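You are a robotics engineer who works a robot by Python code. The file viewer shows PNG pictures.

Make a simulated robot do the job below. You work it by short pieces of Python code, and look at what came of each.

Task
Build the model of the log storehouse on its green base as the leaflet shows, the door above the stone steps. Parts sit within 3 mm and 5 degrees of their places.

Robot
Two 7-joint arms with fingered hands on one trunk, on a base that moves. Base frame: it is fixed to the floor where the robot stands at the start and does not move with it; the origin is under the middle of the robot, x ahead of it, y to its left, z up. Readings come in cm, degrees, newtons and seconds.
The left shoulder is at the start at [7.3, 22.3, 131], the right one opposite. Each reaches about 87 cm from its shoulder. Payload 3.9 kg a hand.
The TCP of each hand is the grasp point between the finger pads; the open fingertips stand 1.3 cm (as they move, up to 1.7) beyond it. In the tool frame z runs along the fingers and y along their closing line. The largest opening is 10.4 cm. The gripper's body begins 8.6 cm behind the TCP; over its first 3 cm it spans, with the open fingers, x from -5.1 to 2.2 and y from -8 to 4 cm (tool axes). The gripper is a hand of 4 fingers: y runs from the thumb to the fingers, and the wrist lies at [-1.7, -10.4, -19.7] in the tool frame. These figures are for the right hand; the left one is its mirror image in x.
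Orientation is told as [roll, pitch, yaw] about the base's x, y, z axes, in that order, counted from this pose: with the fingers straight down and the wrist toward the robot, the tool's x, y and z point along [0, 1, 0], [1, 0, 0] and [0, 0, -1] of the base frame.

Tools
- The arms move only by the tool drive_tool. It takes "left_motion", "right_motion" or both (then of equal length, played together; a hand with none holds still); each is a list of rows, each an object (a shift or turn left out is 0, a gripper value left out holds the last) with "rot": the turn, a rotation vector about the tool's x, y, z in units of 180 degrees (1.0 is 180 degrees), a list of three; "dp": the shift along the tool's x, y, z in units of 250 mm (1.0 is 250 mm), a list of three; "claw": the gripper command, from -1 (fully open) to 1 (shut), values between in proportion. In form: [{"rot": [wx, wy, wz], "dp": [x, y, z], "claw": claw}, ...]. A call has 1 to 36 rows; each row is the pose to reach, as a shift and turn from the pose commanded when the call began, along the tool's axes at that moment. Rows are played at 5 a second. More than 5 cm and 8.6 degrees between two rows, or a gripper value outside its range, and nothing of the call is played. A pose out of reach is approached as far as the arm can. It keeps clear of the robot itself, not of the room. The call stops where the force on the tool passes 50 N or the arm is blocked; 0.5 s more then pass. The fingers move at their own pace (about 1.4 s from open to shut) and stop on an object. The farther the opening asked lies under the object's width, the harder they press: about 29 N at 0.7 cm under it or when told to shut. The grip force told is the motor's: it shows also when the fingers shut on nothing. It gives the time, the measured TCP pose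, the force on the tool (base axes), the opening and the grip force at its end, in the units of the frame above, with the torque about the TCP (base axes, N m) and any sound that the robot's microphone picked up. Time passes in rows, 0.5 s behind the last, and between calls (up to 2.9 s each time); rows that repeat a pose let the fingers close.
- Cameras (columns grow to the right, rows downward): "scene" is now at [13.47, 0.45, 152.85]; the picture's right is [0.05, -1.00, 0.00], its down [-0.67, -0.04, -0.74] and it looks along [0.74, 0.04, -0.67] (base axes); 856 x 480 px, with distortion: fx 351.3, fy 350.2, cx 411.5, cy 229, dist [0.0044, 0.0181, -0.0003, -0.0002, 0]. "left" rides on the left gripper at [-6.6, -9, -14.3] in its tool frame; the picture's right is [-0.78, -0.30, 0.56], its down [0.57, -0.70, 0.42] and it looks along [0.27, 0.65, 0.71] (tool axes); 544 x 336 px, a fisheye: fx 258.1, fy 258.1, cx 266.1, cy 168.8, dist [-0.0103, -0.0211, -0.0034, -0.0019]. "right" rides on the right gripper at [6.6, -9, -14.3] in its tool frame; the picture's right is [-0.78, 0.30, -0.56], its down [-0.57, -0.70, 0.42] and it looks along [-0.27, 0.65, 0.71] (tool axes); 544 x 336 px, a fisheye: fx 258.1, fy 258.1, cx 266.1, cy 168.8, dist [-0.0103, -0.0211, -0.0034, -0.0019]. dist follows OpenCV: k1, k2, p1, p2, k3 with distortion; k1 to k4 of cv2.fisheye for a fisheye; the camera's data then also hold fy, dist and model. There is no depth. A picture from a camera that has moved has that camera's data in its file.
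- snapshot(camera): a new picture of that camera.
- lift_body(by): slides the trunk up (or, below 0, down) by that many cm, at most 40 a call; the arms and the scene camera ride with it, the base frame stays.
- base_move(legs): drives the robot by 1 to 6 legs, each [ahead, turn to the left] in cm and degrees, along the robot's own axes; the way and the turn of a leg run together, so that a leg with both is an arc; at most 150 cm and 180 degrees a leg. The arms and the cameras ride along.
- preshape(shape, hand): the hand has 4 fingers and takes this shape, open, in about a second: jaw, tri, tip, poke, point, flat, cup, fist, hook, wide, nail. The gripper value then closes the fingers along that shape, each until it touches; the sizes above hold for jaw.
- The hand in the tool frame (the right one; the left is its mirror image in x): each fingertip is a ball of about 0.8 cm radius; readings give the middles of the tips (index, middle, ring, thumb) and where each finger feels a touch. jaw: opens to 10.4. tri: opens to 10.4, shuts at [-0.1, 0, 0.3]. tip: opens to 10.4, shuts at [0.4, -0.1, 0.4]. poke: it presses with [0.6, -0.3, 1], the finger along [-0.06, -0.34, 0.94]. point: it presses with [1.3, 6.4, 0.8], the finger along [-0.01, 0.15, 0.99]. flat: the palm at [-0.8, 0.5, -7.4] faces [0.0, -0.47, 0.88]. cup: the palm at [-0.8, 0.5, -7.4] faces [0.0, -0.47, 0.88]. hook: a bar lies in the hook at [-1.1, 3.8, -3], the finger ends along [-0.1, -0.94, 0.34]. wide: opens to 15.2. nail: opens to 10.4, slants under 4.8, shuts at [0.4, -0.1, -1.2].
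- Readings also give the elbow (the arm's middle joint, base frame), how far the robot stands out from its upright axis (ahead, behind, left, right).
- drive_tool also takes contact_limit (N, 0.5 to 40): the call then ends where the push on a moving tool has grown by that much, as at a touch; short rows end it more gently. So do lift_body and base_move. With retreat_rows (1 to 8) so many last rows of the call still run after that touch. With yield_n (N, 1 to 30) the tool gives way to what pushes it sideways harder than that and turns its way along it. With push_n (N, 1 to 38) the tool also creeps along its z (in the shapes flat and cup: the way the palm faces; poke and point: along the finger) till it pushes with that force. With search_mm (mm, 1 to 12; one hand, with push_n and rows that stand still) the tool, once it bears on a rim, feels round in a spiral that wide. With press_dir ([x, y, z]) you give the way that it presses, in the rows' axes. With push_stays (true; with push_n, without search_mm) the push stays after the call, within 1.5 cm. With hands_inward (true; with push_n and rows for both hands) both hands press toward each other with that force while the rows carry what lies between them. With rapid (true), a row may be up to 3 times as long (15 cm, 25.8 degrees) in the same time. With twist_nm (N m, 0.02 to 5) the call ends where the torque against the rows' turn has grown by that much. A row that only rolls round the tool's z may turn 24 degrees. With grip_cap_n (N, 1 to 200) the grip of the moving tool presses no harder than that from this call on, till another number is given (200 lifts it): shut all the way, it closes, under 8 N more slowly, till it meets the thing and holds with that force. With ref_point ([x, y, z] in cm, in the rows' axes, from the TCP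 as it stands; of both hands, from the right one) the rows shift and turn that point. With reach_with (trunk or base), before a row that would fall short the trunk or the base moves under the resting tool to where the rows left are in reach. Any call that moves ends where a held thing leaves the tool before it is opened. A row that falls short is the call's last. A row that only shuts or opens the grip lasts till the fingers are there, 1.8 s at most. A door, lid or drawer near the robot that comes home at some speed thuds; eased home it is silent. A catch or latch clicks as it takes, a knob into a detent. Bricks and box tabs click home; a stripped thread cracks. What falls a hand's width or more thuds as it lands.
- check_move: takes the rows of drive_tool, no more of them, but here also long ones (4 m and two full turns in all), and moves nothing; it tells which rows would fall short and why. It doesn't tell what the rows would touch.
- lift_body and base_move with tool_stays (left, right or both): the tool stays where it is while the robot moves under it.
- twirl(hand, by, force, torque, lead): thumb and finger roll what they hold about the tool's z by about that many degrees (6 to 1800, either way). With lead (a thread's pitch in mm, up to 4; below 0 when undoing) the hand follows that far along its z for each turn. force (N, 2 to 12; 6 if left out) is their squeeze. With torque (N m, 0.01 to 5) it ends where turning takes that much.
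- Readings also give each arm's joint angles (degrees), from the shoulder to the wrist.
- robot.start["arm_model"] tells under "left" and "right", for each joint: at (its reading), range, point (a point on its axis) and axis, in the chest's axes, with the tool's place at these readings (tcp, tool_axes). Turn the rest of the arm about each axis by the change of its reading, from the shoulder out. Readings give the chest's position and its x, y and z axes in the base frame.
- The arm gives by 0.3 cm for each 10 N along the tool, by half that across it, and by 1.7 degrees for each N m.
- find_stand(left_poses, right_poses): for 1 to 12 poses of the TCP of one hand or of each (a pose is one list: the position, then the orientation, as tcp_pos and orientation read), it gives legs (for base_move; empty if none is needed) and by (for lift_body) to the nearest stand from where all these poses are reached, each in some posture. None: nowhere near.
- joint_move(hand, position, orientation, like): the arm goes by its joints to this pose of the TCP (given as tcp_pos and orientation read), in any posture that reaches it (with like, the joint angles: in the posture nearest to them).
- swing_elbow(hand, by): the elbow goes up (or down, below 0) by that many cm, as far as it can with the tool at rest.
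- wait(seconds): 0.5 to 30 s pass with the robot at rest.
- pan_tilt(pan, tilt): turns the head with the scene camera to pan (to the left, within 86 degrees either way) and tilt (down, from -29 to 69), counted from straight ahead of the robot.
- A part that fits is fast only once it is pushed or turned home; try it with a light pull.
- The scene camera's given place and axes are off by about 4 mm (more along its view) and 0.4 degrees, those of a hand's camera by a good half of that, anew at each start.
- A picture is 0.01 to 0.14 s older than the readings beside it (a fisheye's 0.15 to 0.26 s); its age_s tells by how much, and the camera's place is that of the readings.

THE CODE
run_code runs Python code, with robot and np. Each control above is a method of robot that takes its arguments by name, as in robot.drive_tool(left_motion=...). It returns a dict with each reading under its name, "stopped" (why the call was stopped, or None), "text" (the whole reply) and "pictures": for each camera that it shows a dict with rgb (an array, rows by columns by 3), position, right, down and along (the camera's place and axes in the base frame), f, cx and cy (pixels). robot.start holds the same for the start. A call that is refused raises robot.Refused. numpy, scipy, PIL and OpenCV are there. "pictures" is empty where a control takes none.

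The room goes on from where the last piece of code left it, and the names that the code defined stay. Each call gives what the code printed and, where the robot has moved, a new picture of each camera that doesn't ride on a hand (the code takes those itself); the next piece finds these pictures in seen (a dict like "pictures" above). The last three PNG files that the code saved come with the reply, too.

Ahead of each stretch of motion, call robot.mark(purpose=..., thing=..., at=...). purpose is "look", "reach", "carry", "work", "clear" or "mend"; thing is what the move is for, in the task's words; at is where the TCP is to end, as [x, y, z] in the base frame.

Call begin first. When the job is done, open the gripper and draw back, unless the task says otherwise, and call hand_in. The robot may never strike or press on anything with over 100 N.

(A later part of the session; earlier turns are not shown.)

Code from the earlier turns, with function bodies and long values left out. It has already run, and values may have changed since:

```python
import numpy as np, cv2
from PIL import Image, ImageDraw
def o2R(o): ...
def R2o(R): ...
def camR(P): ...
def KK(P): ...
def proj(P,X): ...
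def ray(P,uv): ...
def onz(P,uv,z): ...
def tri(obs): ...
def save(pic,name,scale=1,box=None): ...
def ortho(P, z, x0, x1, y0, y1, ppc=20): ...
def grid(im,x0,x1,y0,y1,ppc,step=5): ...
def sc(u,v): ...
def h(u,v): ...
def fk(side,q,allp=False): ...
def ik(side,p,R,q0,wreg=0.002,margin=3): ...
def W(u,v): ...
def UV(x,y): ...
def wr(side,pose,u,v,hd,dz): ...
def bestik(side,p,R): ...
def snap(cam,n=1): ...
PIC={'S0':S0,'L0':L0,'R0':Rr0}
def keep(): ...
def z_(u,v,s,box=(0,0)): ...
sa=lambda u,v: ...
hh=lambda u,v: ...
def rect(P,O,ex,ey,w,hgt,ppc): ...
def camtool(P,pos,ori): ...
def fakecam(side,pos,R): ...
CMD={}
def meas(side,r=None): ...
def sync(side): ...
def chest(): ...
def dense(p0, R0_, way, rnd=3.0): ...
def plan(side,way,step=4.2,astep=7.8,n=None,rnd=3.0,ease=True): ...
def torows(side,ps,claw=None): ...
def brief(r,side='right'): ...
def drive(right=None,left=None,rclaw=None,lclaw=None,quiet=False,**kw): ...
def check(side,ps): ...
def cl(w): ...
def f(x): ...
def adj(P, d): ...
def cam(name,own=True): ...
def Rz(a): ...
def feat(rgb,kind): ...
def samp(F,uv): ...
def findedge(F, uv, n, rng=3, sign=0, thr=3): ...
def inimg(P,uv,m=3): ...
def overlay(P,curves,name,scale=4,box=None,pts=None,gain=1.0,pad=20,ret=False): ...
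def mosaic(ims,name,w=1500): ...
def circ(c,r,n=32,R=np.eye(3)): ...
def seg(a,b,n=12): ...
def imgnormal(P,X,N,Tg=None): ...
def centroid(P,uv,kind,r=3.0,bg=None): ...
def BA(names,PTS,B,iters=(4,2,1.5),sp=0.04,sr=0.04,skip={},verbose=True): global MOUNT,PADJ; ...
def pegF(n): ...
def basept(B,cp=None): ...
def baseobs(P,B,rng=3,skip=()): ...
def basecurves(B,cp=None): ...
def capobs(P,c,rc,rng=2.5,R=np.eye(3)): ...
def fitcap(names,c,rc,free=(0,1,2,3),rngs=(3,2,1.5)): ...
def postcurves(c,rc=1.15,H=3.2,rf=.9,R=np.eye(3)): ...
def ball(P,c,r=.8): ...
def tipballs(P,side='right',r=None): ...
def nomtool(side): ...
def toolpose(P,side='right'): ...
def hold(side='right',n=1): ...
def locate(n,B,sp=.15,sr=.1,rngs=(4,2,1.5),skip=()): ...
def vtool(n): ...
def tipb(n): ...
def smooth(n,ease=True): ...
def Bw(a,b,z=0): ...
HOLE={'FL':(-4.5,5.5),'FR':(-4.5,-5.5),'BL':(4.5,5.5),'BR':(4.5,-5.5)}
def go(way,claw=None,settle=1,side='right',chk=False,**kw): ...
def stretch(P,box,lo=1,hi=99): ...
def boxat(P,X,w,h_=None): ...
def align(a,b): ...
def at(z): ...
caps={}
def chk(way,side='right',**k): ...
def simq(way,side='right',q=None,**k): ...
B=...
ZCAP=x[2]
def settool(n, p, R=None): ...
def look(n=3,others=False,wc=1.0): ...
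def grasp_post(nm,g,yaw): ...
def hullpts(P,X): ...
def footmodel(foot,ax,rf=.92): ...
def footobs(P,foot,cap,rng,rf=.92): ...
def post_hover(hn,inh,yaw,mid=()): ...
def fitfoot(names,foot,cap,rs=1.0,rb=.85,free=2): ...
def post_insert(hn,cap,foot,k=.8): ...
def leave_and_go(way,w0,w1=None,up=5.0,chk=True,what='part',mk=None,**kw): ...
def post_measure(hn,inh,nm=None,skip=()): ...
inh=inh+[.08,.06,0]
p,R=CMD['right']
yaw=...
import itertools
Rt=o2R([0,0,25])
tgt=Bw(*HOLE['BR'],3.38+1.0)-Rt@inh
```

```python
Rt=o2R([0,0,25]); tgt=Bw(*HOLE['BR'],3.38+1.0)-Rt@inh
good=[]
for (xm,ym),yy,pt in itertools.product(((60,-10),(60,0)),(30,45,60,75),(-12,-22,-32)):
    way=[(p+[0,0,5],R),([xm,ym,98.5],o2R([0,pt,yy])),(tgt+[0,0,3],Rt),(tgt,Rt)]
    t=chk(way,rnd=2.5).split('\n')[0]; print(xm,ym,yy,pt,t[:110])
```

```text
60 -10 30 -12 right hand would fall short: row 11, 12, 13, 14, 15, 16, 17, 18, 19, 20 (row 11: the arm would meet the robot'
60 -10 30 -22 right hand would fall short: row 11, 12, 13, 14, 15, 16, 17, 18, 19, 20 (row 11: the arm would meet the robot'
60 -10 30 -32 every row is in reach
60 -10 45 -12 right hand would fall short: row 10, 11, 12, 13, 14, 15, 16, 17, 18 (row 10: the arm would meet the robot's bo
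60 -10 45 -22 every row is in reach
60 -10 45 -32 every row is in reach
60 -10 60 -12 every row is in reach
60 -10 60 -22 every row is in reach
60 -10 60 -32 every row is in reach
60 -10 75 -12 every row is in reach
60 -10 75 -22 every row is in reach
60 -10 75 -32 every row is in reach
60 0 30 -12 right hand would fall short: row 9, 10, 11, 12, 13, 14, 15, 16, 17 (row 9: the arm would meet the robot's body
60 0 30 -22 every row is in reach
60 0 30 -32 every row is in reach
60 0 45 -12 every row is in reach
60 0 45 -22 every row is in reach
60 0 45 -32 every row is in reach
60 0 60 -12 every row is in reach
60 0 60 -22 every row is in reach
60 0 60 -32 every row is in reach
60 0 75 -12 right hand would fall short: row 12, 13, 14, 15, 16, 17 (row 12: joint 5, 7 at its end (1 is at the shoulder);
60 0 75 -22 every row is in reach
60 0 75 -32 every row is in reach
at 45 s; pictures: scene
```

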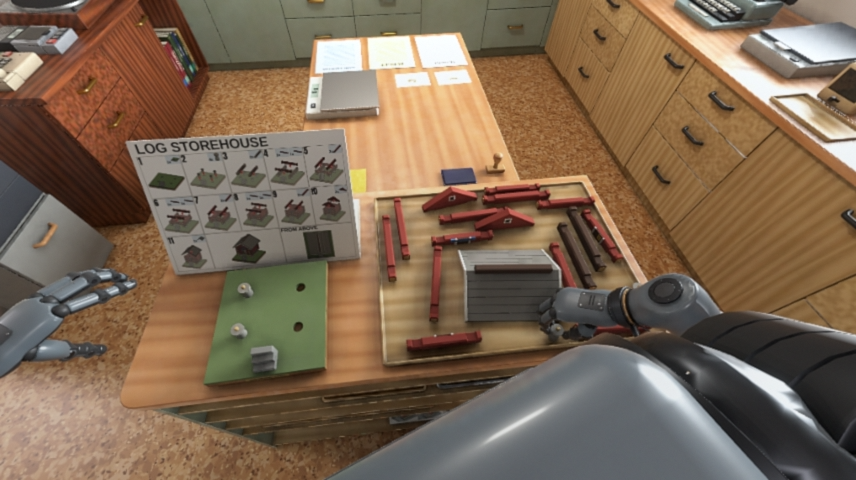

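```python
post_hover('BR',inh,25,mid=[([60,-7,98.5],o2R([0,-19,62]))])
nm,cap,foot=post_measure('BR',inh,skip=(0,2))
save(PIC[nm],'r.png',2.5)
TL,e=tri([(cam('S1'),sa(147,31)),(cam('L1'),hh(452,111)),(cam('S0'),(113,147))]);print(TL,e)
TR,e=tri([(cam('S1'),sa(1272,267)),(cam('R1'),hh(585,100)),(cam('S0'),(313.5,132))]);print(TR,e)
BR,e=tri([(cam('S1'),sa(1053,1096)),(cam('R1'),hh(275,450)),(cam('L1'),hh(1137,243))]);print(BR,e)
ex=(TR-TL); LW=np.linalg.norm(ex); ex/=LW; ey=BR-TR; LH=np.linalg.norm(ey); ey/=LH; print(LW,LH)
def leaf(n,a0,b0,w,h_,ppc,gam=1.6):
    im=rect(cam(n),TL+a0*ex+b0*ey,ex,ey,w,h_,ppc).astype(np.float32); im=np.clip(im/np.percentile(im,90),0,1)**(1/gam); return Image.fromarray((im*255).astype(np.uint8))
mosaic([leaf(nm,11,20,11,9,65),leaf(nm,16,11,9,9,65),leaf('R10',0.5,11.5,8.5,8.5,65),leaf('R8',8.5,11.5,8.5,8.5,65)],'b.png')
```

```text
t 50.3 stop None | right [63.01, 34.5, 94.81] [0.0, -0.2, 25.3] F [0.5, 0.1, 0.2] T [0.01, 0.03, 0.04] w 1.72 f 6.2
   q [31.3, 15.1, -64.2, 87.3, -2.3, -78.2, 80.2] elbow [54.06, -6.18, 115.42] tips [[0.79, 1.51, 0.4], [-1.21, 1.33, 0.34], [-3.05, -0.49, -6.41], [0.0, -1.83, 0.21]] chest z 139.03
   > right_touch: [[0.45, 1.04, 0.27], [-0.87, 0.94, 0.4], -, [-0.04, -1.22, 0.29]]
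   > right joints allow a turn about the tool's z of: [60.0, -150.0]
   meas-cmd [-0.39  0.1   0.01] [ 0.08 -0.18  0.3 ]
R17 tool [63.06 34.53 94.85] [-0.04 -0.1  25.33]  vs cmd [-0.34  0.13  0.05] [ 0.   -0.11  0.33]
R17 world shift [-0.06  0.02 -0.1 ] rot [ 0.01  0.02 -0.  ] 58 rms 0.22
L17 world shift [0.   0.05 0.02] rot [-0.05  0.01  0.01] 55 rms 0.18
foot fit [91.56  1.02  1.01] 0.24
cap [-0.4   0.15  4.33] foot [-0.74  0.15  1.18]
[ 78.07087718  67.40365648 114.55722254] [array([0.9, 0.3]), array([-1.1,  0.7]), array([ 0.2, -0.1])]
[ 88.32602355  27.04383107 114.42726896] [array([-0.2,  0.4]), array([0.1, 0.2]), array([-0.1, -0.4])]
[74.03246746 23.55206943 88.26878674] [array([ 0.2, -0.1]), array([-0.2,  0.3]), array([-0.3, -0. ])]
41.642531410148365 30.012736257520313
at 50 s; pictures: scene, a.png, r.png, b.png
```

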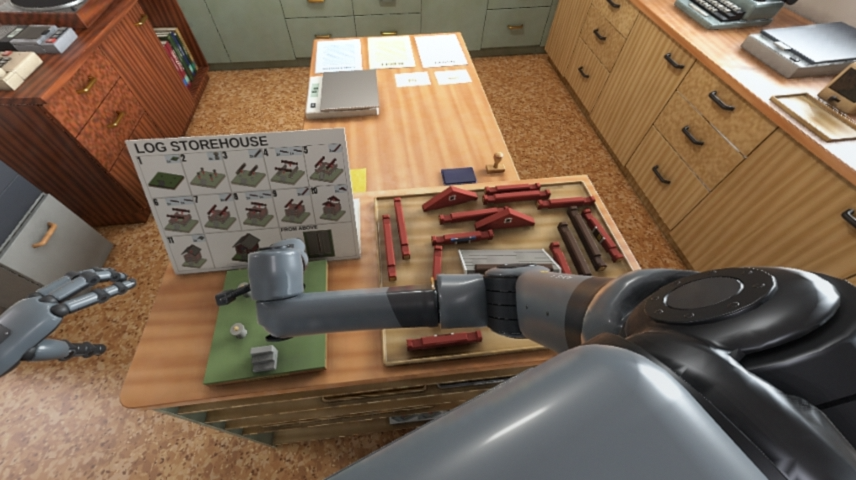

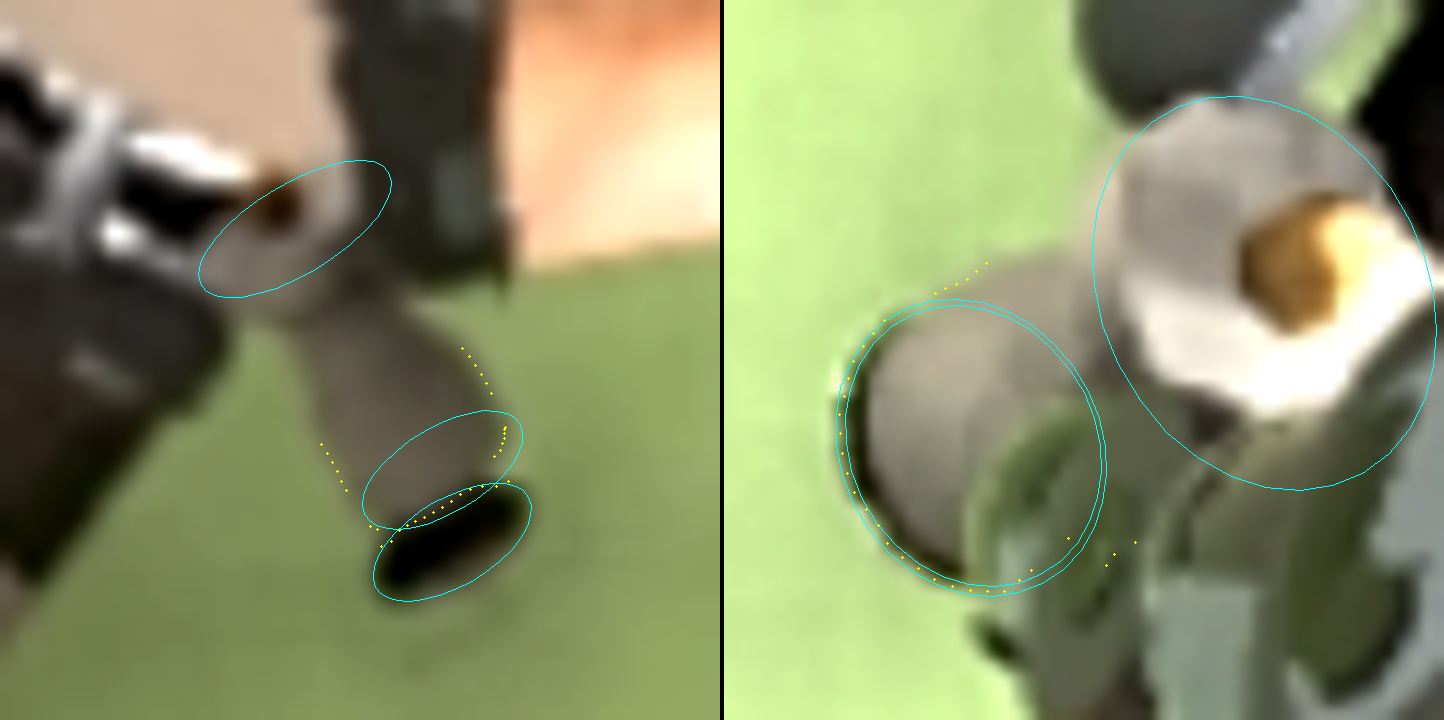

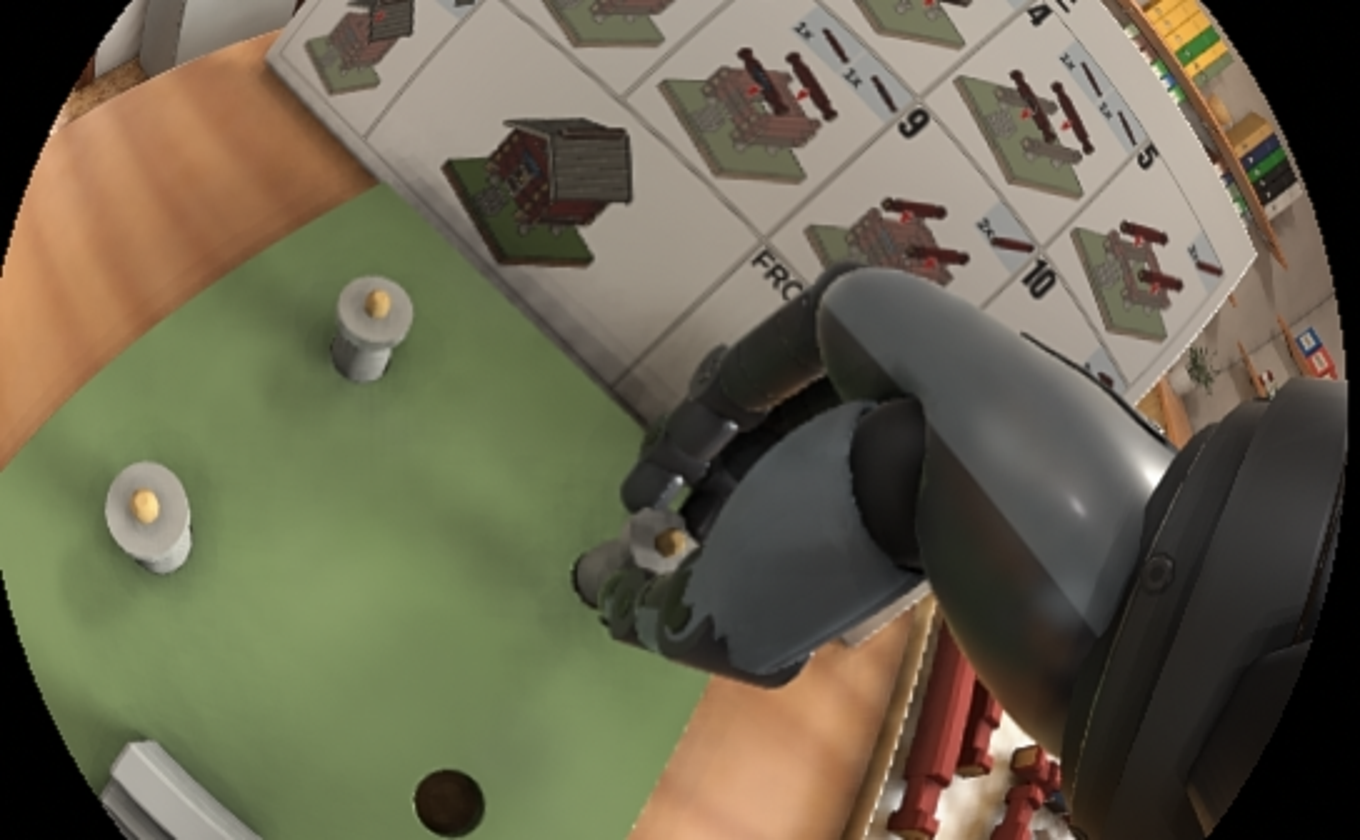

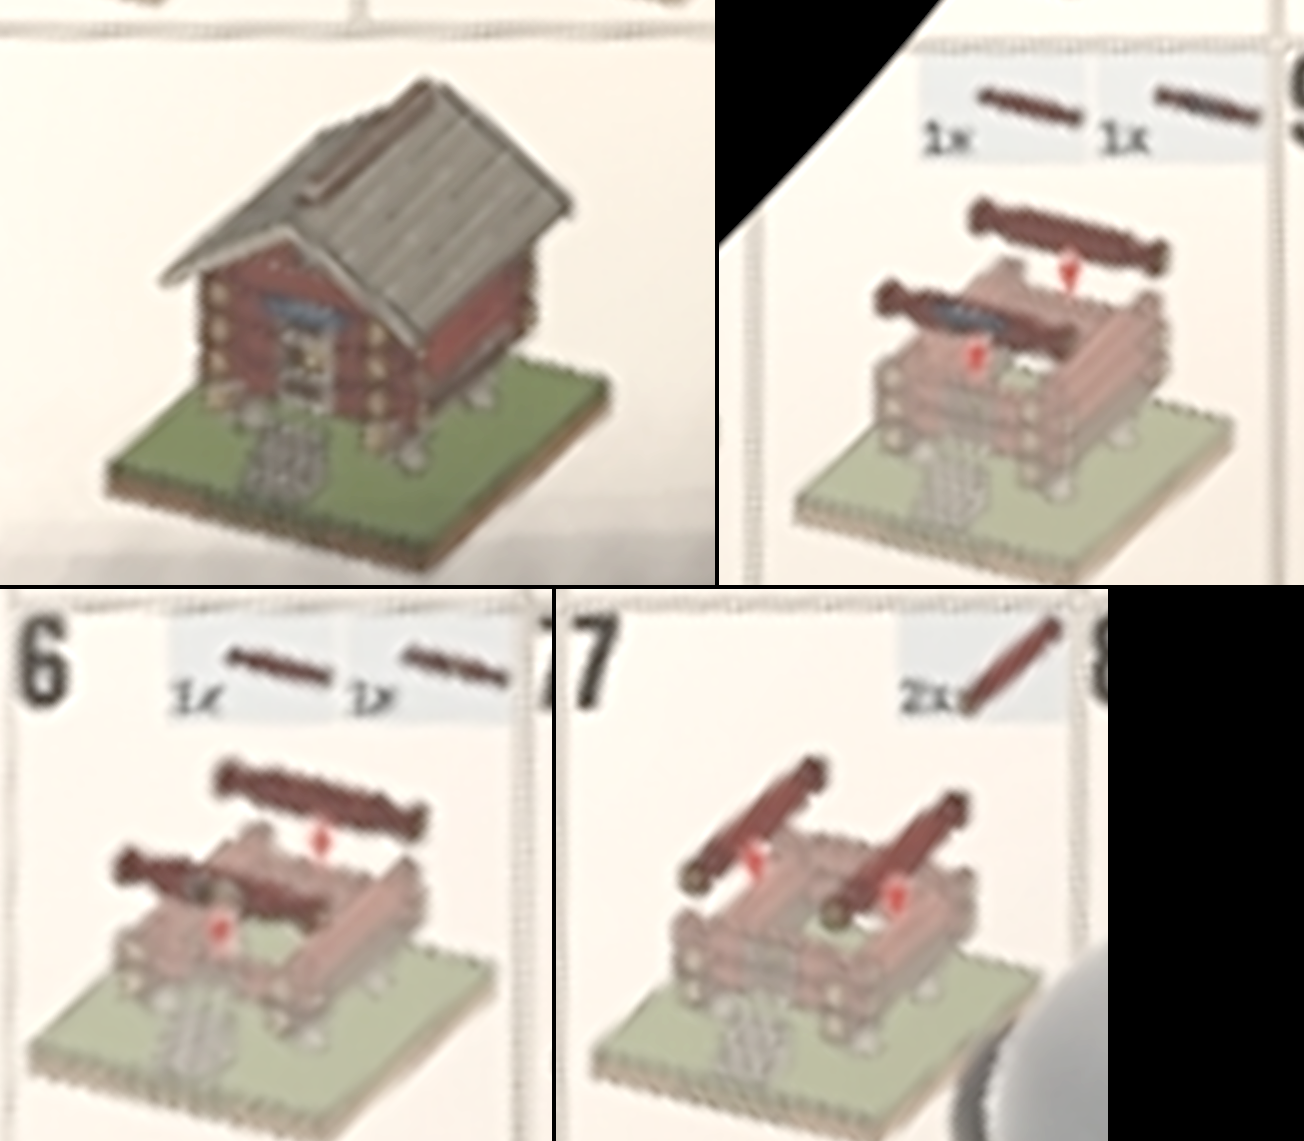

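```python
_footobs=footobs
def footobs(P,foot,cap,rng,rf=.92):
    ax=cap-foot; ax/=np.linalg.norm(ax); N,Rr=footmodel(foot,ax)
    v=P['position']-foot; v/=np.linalg.norm(v); s=np.cross(ax,v); s/=np.linalg.norm(s)
    w=v-(v@ax)*ax; w/=np.linalg.norm(w); keep=N@w>0.05
    A=[(rf*n,0.,np.cross(n,ax)) for n in N[keep]]+[(rf*sg*s,hh_,ax) for sg in(1,-1) for hh_ in np.arange(.15,1.0,.08)]
    off=np.array([a[0] for a in A]); hs=np.array([a[1] for a in A]); Tg=np.array([a[2] for a in A])
    X=foot+off/rf+hs[:,None]*ax; u,n=imgnormal(P,X,off,Tg)
    cen=proj(P,foot+.5*ax); n*=np.sign(((u-cen)*n).sum(1))[:,None]
    Lm=feat(P['rgb'],'lum'); G=feat(P['rgb'],'green')
    e1,ok1,g1=findedge(Lm,u,n,rng,-1,6); ok1&=(samp(Lm,e1+1.2*n)<.7*samp(Lm,e1-2*n))&(samp(G,e1-2*n)<3)
    e2,ok2,g2=findedge(G,u,n,rng,1,2); ok2&=(samp(Lm,e2-1.0*n)>.75*samp(Lm,e2-3*n))&(samp(G,e2+2*n)>5)
    e=np.where(ok1[:,None],e1,e2); ok=ok1|ok2
    return off[ok],hs[ok],e[ok],n[ok]
nm,cap,foot=post_measure('BR',inh,nm=nm,skip=(0,2))
mosaic([leaf(nm,13.8,23,3.6,3.6,150),leaf(nm,25,2.8,8.5,8.5,90)],'b.png')
```

```text
R17 world shift [-0.06  0.02 -0.1 ] rot [ 0.01  0.02 -0.  ] 58 rms 0.22
L17 world shift [0.   0.05 0.02] rot [-0.05  0.01  0.01] 55 rms 0.18
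foot fit [91.56  1.02  1.01] 0.27
cap [-0.4   0.15  4.33] foot [-0.47  0.08  1.18]
at 50 s; pictures: a.png, b.png
```

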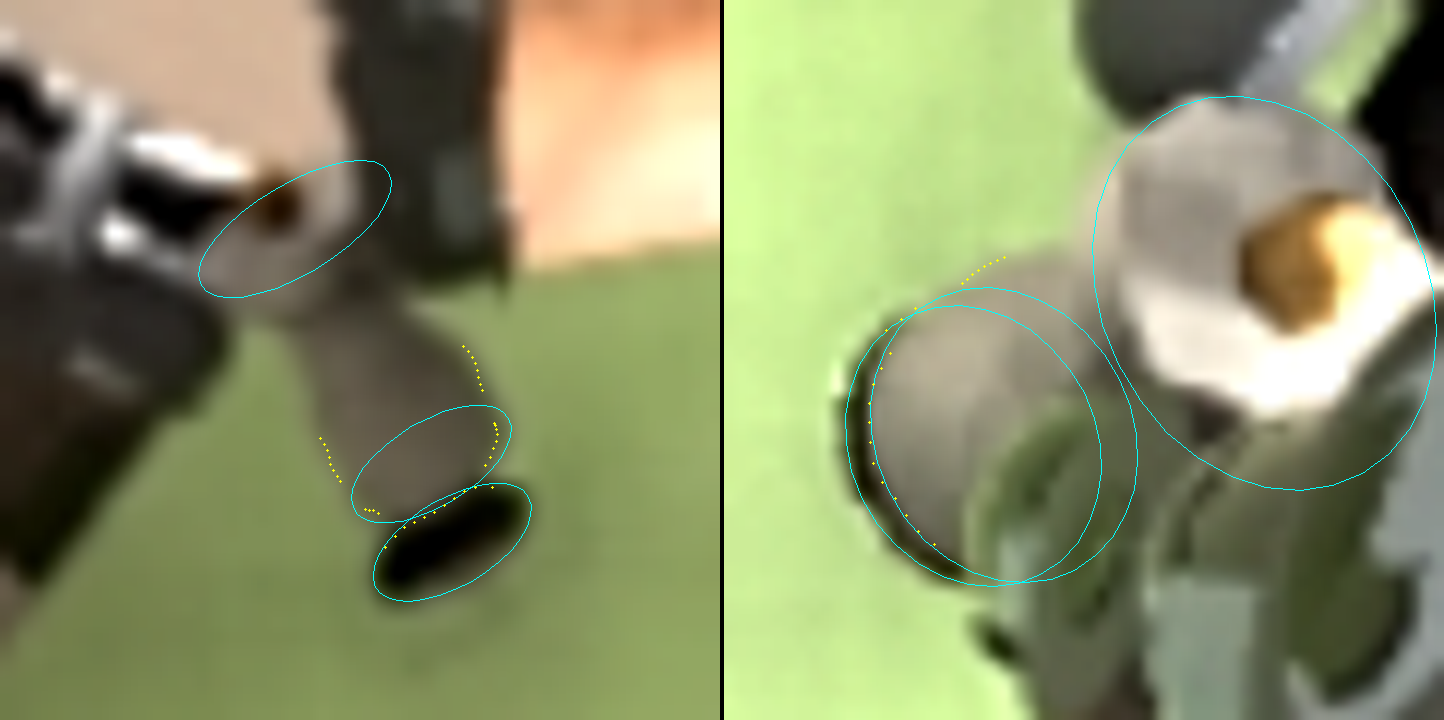

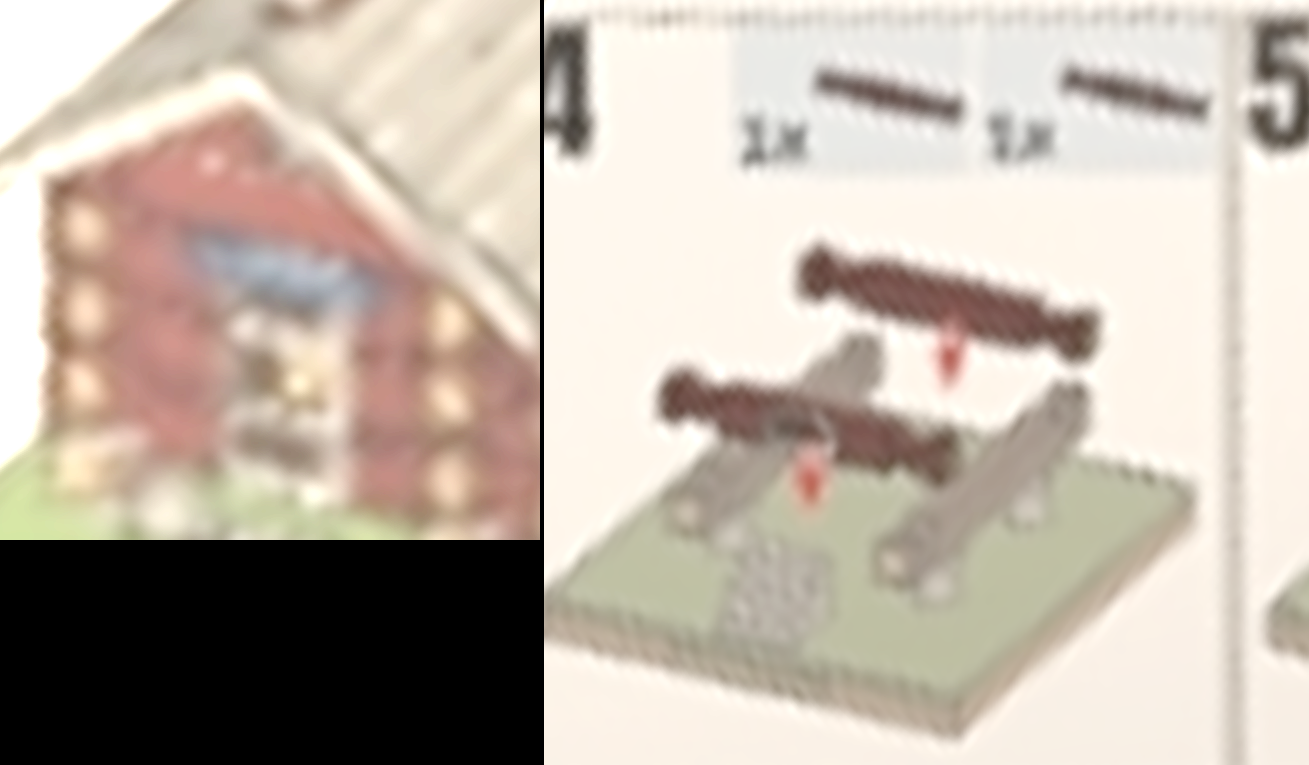

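```python
nm=post_insert('BR',cap,foot+[.03,0,0],k=.6)
```

```text
t 52.8 stop stopped in row 8 (right hand): the force on the tool changed by as much as was asked; the commanded pose now lies on the row's line, as far along as the tool got | right [63.57, 34.2, 93.03] [0.4, -0.8, 25.3] F [-0.9, -0.7, 1.3] T [0.02, 0.0, 0.01] w 1.72 f 6.2
   q [30.5, 15.0, -64.9, 84.4, -3.8, -74.7, 81.5] elbow [53.5, -6.66, 115.11] tips [[0.79, 1.51, 0.4], [-1.21, 1.33, 0.34], [-3.05, -0.49, -6.41], [0.0, -1.83, 0.21]] chest z 139.03
   > right_touch: [[0.52, 0.96, 0.3], [-0.92, 0.94, 0.33], -, [-0.09, -1.27, 0.26]]
   > right joints allow a turn about the tool's z of: [50.0, -80.0]
   > stopped in row 8 (right hand): the force on the tool changed by as much as was asked; the commanded pose now lies on the row's line, as far along as the tool got
   meas-cmd [ 0.16 -0.23  0.41] [-0.17 -0.02 -0.03]
   (synced)
R18 tool [63.45 34.43 92.96] [ 0.39 -0.81 25.47]  vs cmd [-0.12  0.23 -0.07] [-0.01 -0.01  0.17]
R18 world shift [ 0.02 -0.05 -0.06] rot [ 0.02  0.   -0.09] 54 rms 0.22
L18 world shift [ 0.04 -0.01  0.03] rot [-0.01 -0.   -0.02] 60 rms 0.22
foot now [ 0.06 -0.07 -0.67]
at 53 s; pictures: scene, a.png
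```

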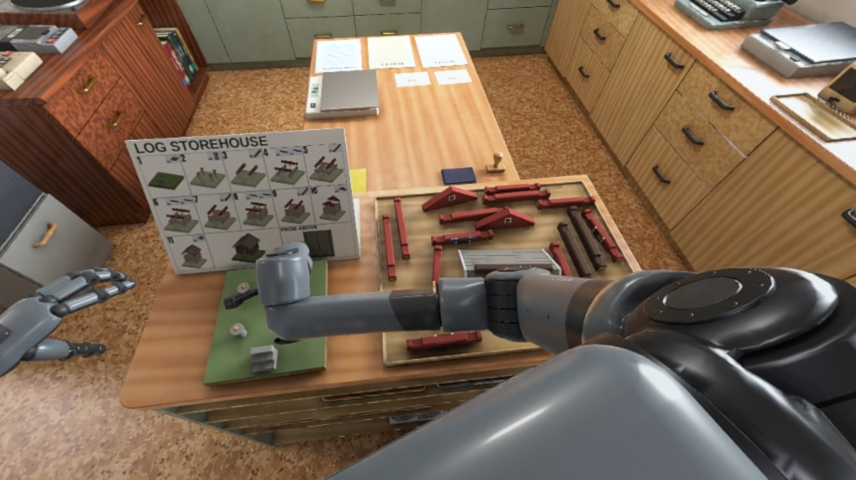

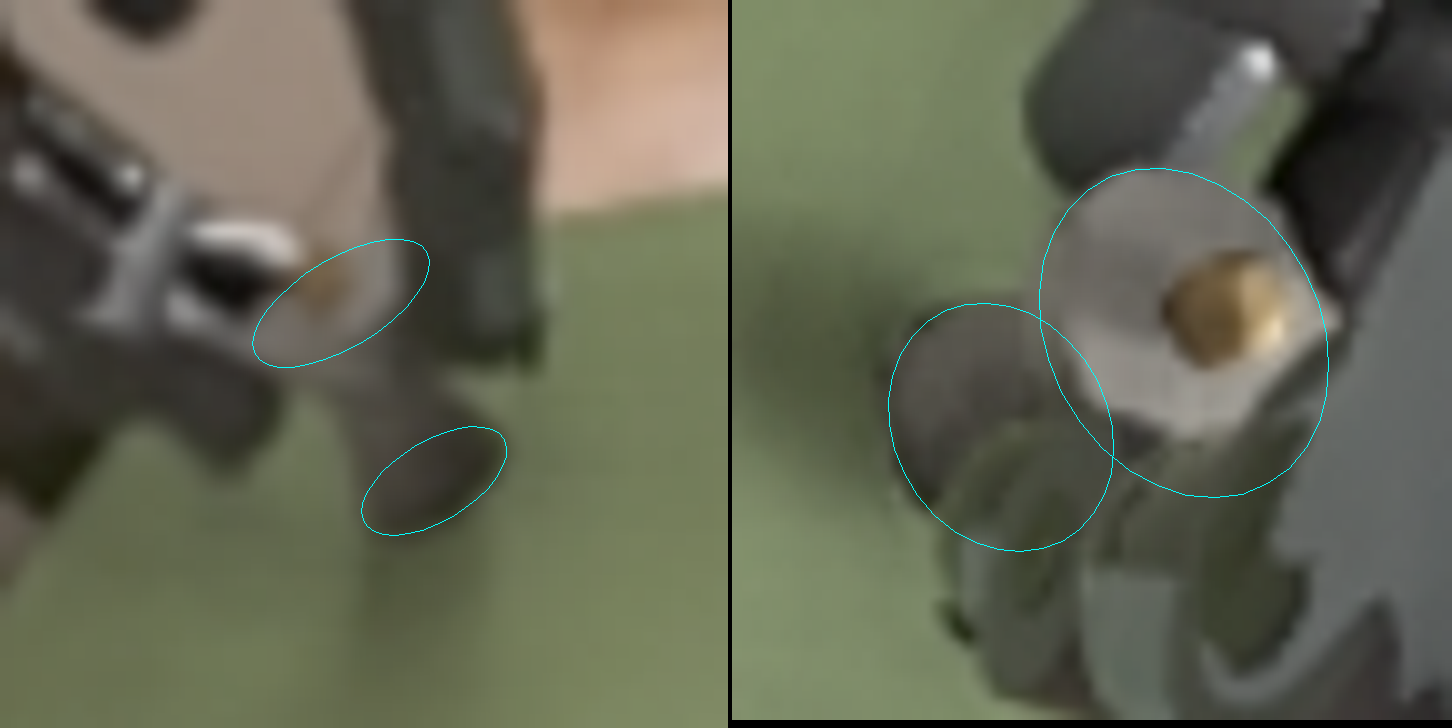

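```python
cz=lambda u,v:z_(u,v,6,(250,30)); bz=lambda u,v:z_(u,v,6,(110,70))
print('apexL',tri([(cam('L0'),cz(685,207)),(cam('R0'),bz(35,52)),(cam('S0'),sc(392,325))]))
print('apexR',tri([(cam('R0'),bz(578,362)),(cam('S0'),sc(735,300))]))
print('beamL',tri([(cam('L0'),cz(700,140)),(cam('R0'),bz(85,60)),(cam('S0'),sc(426,300))]))
print('gab1',tri([(cam('L0'),cz(268,52)),(cam('S0'),sc(335,84)),(cam('R0'),h(337,50))]))
g=np.r_[caps['p4'][:2],ZCAP]; Ry=o2R([0,0,15]); p,R=CMD['right']
way4=[([68,14,102.5],o2R([0,0,25])),([77,-8,103.5],o2R([0,0,20])),([74,-27,102],o2R([0,0,15])),(g+[0,0,7.5],Ry),(g+[0,0,4.5],Ry)]
print(chk([(p+[0,0,5],R)]+way4,rnd=4)); print(simq([(p+[0,0,5],R)]+way4,rnd=4).round(0))
```

```text
apexL (array([69.85037544, -0.82143552, 95.22634563]), [array([-0.4,  0.4]), array([-0.8,  0.9]), array([ 0.5, -0.9])])
apexR (array([ 72.63949952, -20.48134012,  95.49563929]), [array([-0.3,  0.9]), array([-0.2, -0.7])])
beamL (array([70.40630394, -2.60492828, 96.38253576]), [array([0.7, 0.6]), array([ 0.5, -1.3]), array([0.1, 0.3])])
gab1 (array([93.54133578,  3.90984341, 94.68555531]), [array([ 0.2, -0.3]), array([-0.5, -0.2]), array([-0.1,  0.4])])
every row is in reach
right fingertips at the last pose, as now bent (base frame): [[73.7, -36.7, 95.8], [74.1, -38.6, 95.8], [72.7, -40.9, 102.6], [70.7, -38.3, 95.9]]
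[[ 31.  16. -64.  87.  -3. -77.  80.   0.  54.  -7. 115.]
 [ 30.  19. -62.  95.  -2. -81.  78.   0.  55.  -8. 115.]
 [ 27.  25. -60. 103.  -1. -83.  76.   0.  55. -12. 115.]
 [ 23.  31. -57. 111.  -1. -84.  75.   0.  55. -15. 116.]
 [ 18.  37. -55. 118.   1. -83.  73.   0.  55. -19. 117.]
 [ 14.  44. -51. 124.   2. -82.  72.   0.  55. -23. 118.]
 [  9.  50. -47. 128.   4. -79.  71.   0.  54. -26. 119.]
 [  3.  56. -41. 131.   7. -75.  70.   0.  53. -30. 122.]
 [ -3.  62. -35. 133.  10. -70.  70.   0.  52. -33. 124.]
 [-10.  68. -28. 134.  13. -64.  69.   0.  51. -35. 127.]
 [-18.  72. -19. 133.  16. -58.  68.   0.  50. -37. 129.]
 [-27.  75. -11. 132.  20. -52.  66.   0.  48. -39. 131.]
 [-36.  75.  -2. 130.  23. -47.  63.   0.  46. -40. 133.]
 [-46.  73.   6. 130.  24. -42.  59.   0.  43. -41. 134.]
 [-54.  70.  13. 129.  26. -38.  55.   0.  40. -42. 135.]
 [-61.  68.  18. 127.  29. -33.  51.   0.  38. -42. 136.]
 [-64.  63.  22. 126.  36. -31.  41.   0.  35. -42. 136.]
 [-64.  57.  25. 123.  45. -31.  27.   0.  33. -42. 135.]
 [-64.  53.  28. 119.  55. -31.  14.   0.  31. -41. 134.]
 [-64.  53.  28. 113.  65. -28.   3.   0.  31. -41. 134.]
 [-62.  54.  26. 110.  66. -26.   0.   0.  32. -41. 133.]
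 [-61.  53.  25. 109.  66. -26.  -0.   0.  32. -41. 133.]]
at 53 s; pictures: scene
```

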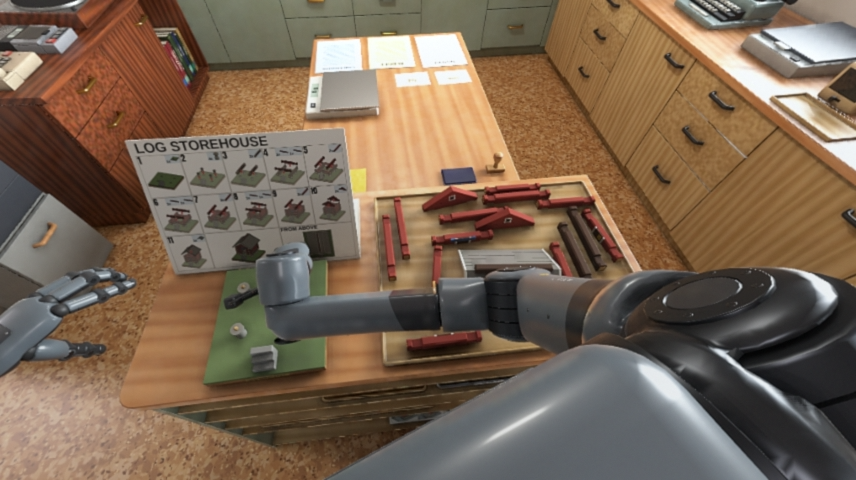

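```python
r=leave_and_go(way4,3.8,what='third stone post',mk=('fourth stone post',g),rnd=3.5)
nm=look(others=True,n=6); n2='L'+nm[1:]; locate(n2,B,skip=(0,2,3))
for hn in ('FL','BL','BR'):
    hp=Bw(*HOLE[hn]); x,e=fitcap([n2],hp+[0,0,2.59],1.2,free=(0,1)); print(hn,x[:3]-hp,e)
save(PIC[nm],'r.png',2.5); nm_p4=nm
c4,inh=grasp_post(nm,g,15)
```

```text
t 59.1 stop None | right [72.5, -37.81, 96.19] [0.1, -0.2, 14.8] F [-0.1, -0.2, -0.1] T [-0.01, 0.03, 0.02] w 3.81 f 0.0
   q [-53.9, 41.4, 29.6, 109.4, 63.8, -37.4, -9.1] elbow [29.65, -38.75, 127.42] tips [[0.87, 2.7, 0.41], [-1.07, 2.64, 0.39], [-2.99, -0.71, -5.46], [-0.07, -2.75, 0.36]] chest z 138.95
   > right joints allow a turn about the tool's z of: [240.0, -180.0]
   meas-cmd [-0.13 -0.09 -0.23] [ 0.15 -0.17 -0.2 ]
R19 tool [ 72.5  -37.92  96.25] [ 0.1  -0.2  14.77]  vs cmd [-0.13 -0.19 -0.17] [ 0.15 -0.17 -0.23]
L19 world shift [0.02 0.01 0.02] rot [-0.06  0.02  0.01] 60 rms 0.18
FL [ 0.01418551 -0.06449014  2.59      ] 0.07153698216064036
BL [0.0815542  0.06167069 2.59      ] 0.08377612840471041
BR [ 0.13754461 -0.05489684  2.59      ] 0.1619169402908943
cap [ 72.72 -37.81  91.92] 0.16
t 61.8 stop None | right [72.56, -37.72, 91.75] [0.1, -0.2, 14.8] F [-0.1, 0.1, -0.5] T [-0.01, 0.01, 0.03] w 1.78 f 4.4
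   q [-49.5, 40.3, 24.5, 103.2, 62.3, -33.9, -11.8] elbow [30.85, -37.72, 125.33] tips [[0.83, 1.57, 0.47], [-1.15, 1.59, 0.45], [-3.0, -0.69, -5.98], [0.03, -1.77, 0.32]] chest z 138.95
   > left_mean force: [-0.07, 0.28, -0.19]
   > right_mean force: [-0.01, 0.04, -0.01]
   > right_touch: [[0.68, 1.06, 0.29], [-0.8, 0.97, 0.36], -, [0.07, -1.16, 0.33]]
   > right joints allow a turn about the tool's z of: [230.0, -170.0]
   meas-cmd [-0.05 -0.   -0.22] [ 0.15 -0.17 -0.2 ]
R20 tool [ 72.44 -37.77  91.78] [ 0.03 -0.1  14.81]  vs cmd [-0.17 -0.05 -0.19] [ 0.06 -0.08 -0.19]
in hand [-0.12  0.15 -0.08]
at 62 s; pictures: scene, r.png, a.png
```

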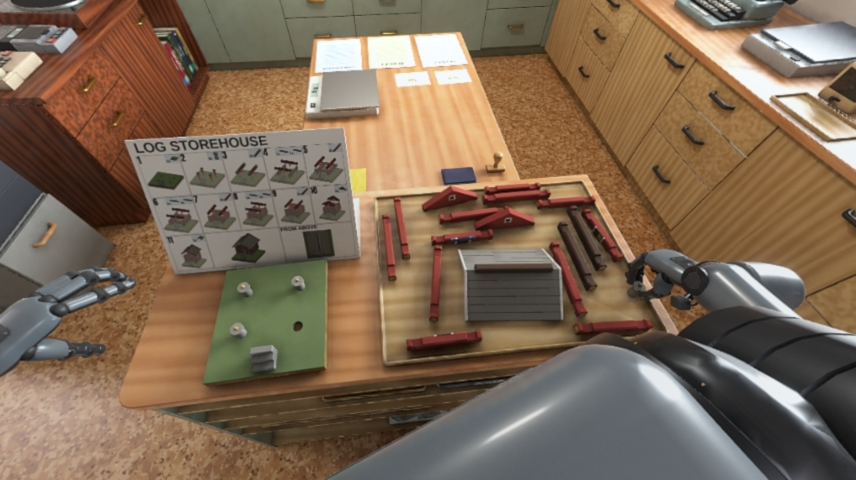

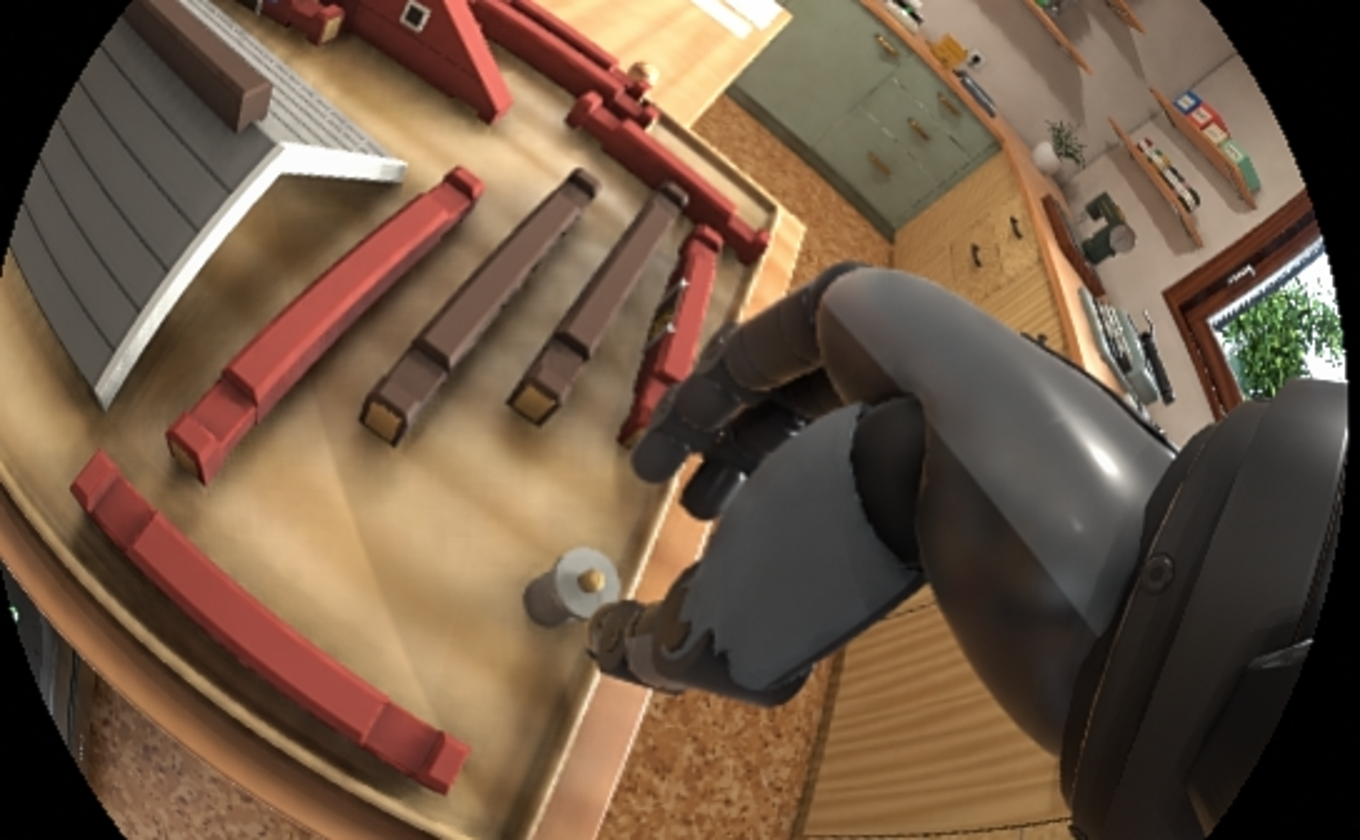

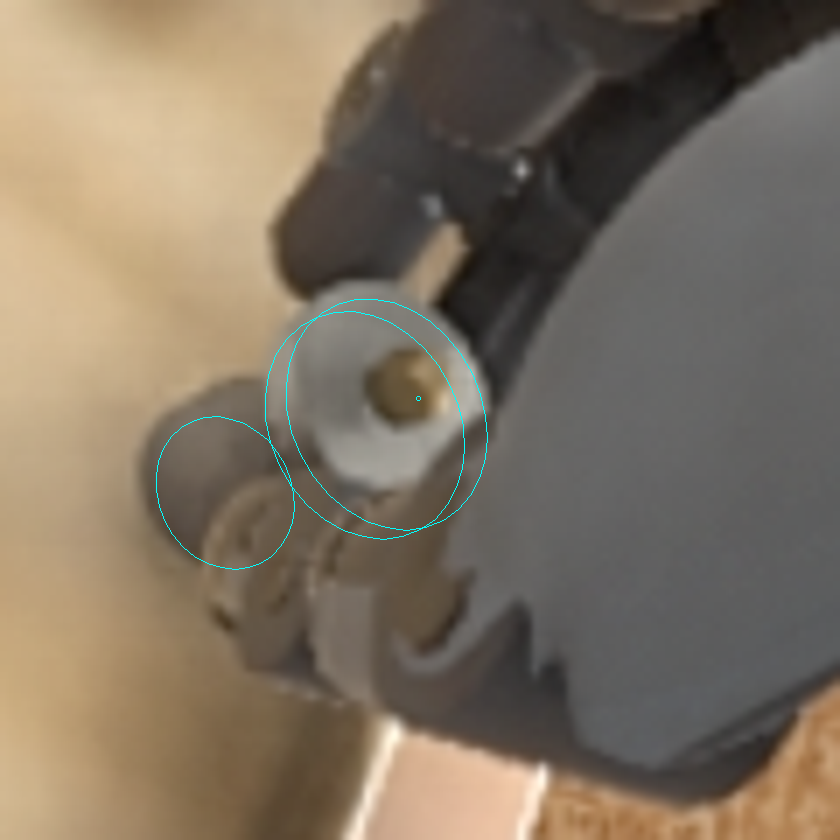

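```python
inh=inh+[.12,.1,0]
post_hover('FR',inh,45,mid=[([74,-28,102.5],o2R([0,0,15])),([75,-8,103.5],o2R([0,0,22])),([64,14,101],o2R([0,0,35]))])
nm,cap,foot=post_measure('FR',inh,skip=(0,2,3))
save(PIC[nm],'r.png',2)
```

```text
t 66.9 stop None | right [54.44, 31.66, 94.74] [0.1, -0.1, 45.5] F [-0.4, 0.1, 0.2] T [0.0, 0.0, 0.02] w 1.77 f 6.4
   q [12.2, 12.9, -59.8, 100.9, -12.9, -72.4, 55.3] elbow [46.38, -11.65, 111.39] tips [[0.75, 1.62, 0.34], [-1.02, 1.41, 0.4], [-3.01, -0.43, -6.32], [0.03, -1.77, 0.32]] chest z 139.0
   > right_touch: [[0.6, 1.13, 0.27], [-0.72, 0.99, 0.46], -, [0.18, -1.08, 0.25]]
   > right joints allow a turn about the tool's z of: [40.0, -240.0]
   meas-cmd [-0.29 -0.14  0.06] [0.14 0.   0.5 ]
R21 tool [54.39 31.62 94.7 ] [ 0.22 -0.1  45.35]  vs cmd [-0.35 -0.18  0.02] [0.23 0.09 0.35]
R21 world shift [-0.04 -0.01  0.05] rot [-0.    0.02  0.03] 66 rms 0.14
L21 world shift [-0.   -0.09  0.06] rot [-0.02  0.01 -0.03] 37 rms 0.18
foot fit [91.65  1.02  1.01] 0.41
cap [-0.39 -0.18  4.44] foot [-0.76 -0.17  1.27]
at 67 s; pictures: scene, a.png, r.png
```

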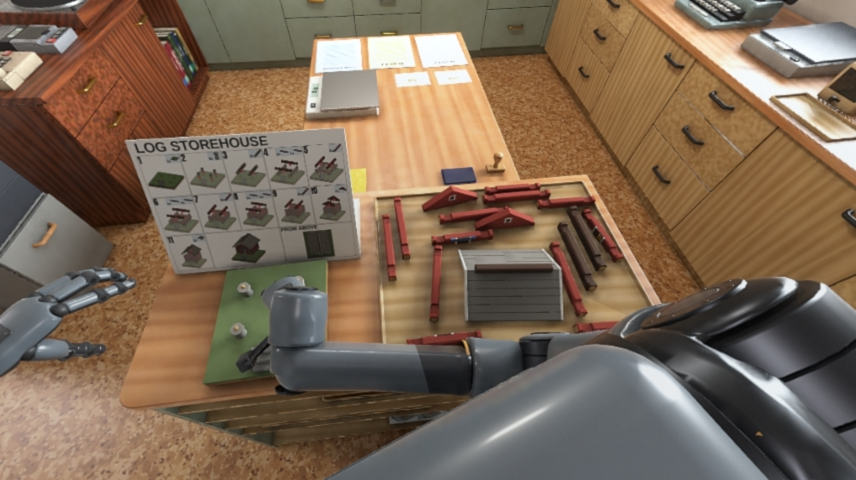

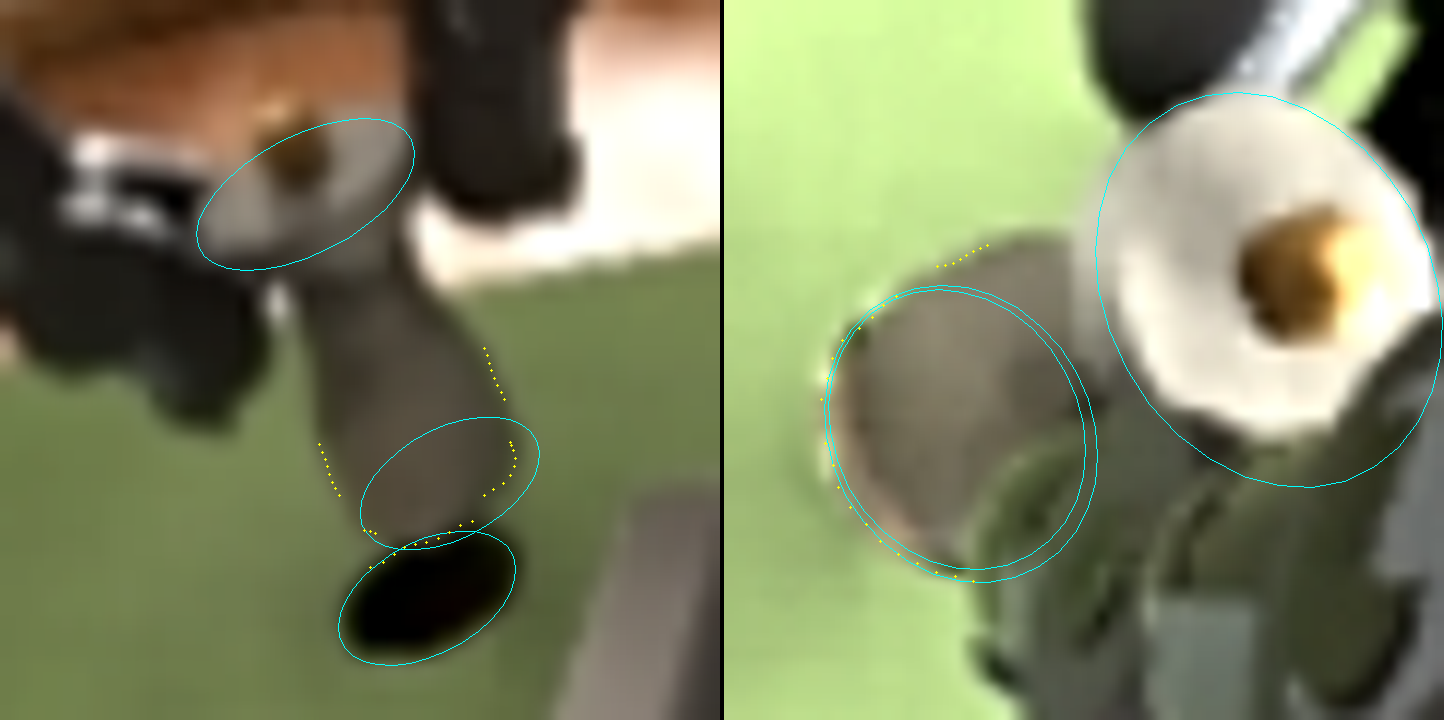

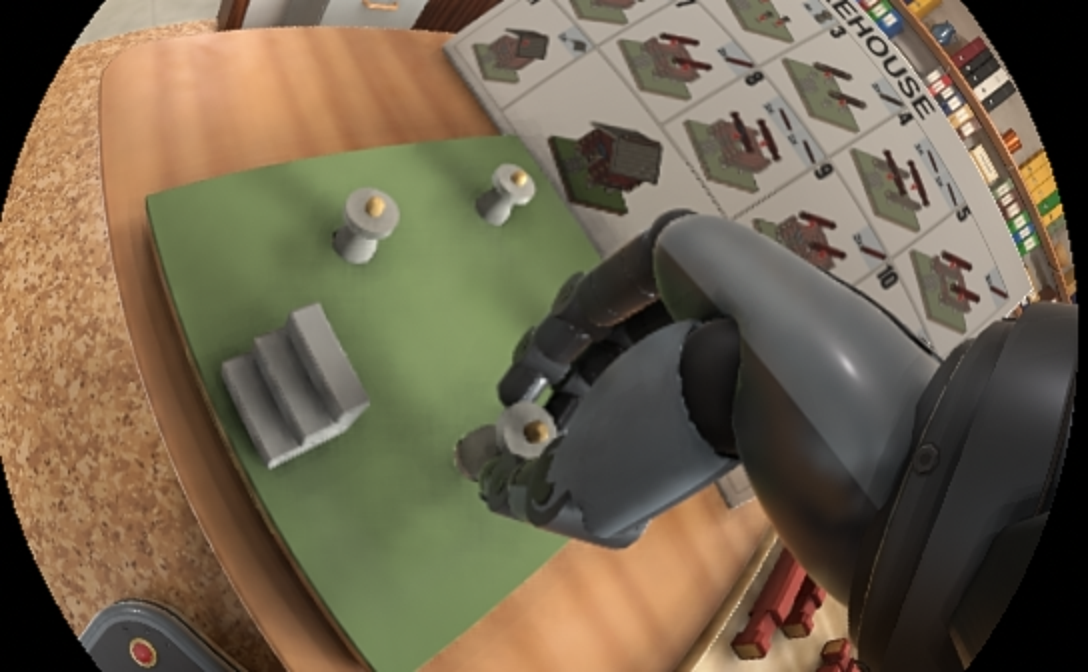

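```python
n2='L'+nm[1:]
f2,e=tri([(cam(nm),proj(cam(nm),foot)+[2.1,-.7]),(cam(n2),proj(cam(n2),foot)+[-1.4,0])]); print(f2-Bw(*HOLE['FR']),e)
ims=[]
for n,w,sc_ in ((n2,24,15),(nm,30,12)):
    bx=boxat(cam(n),cap-[0,0,2],w); ims.append(overlay(stretch(cam(n),bx,1,97),[circ(f2,1.01),circ(f2+(cap-f2)*.25,1.01)],None,sc_,bx,ret=True))
mosaic(ims,'b.png')
assert np.abs(np.array(e)).max()<1
nm=post_insert('FR',cap+[.03,0,0],f2,k=.6)
```

```text
[-0.51576053 -0.15146634  1.25956818] [array([ 0.2, -0.2]), array([0.2, 0. ])]
t 69.0 stop None | right [54.91, 31.91, 92.49] [-1.1, -0.9, 45.4] F [-0.7, 0.0, 1.4] T [0.0, 0.0, -0.01] w 1.67 f 6.4
   q [12.4, 12.5, -60.8, 96.3, -15.2, -69.0, 57.0] elbow [46.34, -10.9, 111.15] tips [[0.87, 1.48, 0.29], [-1.1, 1.16, 0.24], [-3.01, -0.43, -6.32], [-0.1, -1.42, 0.22]] chest z 139.0
   > right_touch: [[0.55, 1.02, 0.02], [-0.59, 0.71, 0.36], -, [-0.01, -0.73, 0.33]]
   > right joints allow a turn about the tool's z of: [40.0, -240.0]
   meas-cmd [ 0.14  0.13 -0.04] [-0.05  0.13  0.01]
R22 tool [54.89 32.   92.51] [-1.15 -0.87 45.39]  vs cmd [ 0.12  0.21 -0.02] [-0.11  0.12 -0.  ]
R22 world shift [-0.07 -0.11  0.1 ] rot [ 0.   -0.    0.01] 68 rms 0.18
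L22 world shift [-0.01 -0.08  0.09] rot [-0.    0.01 -0.03] 49 rms 0.25
foot now [ 0.04  0.1  -0.88]
at 69 s; pictures: scene, b.png, a.png
```

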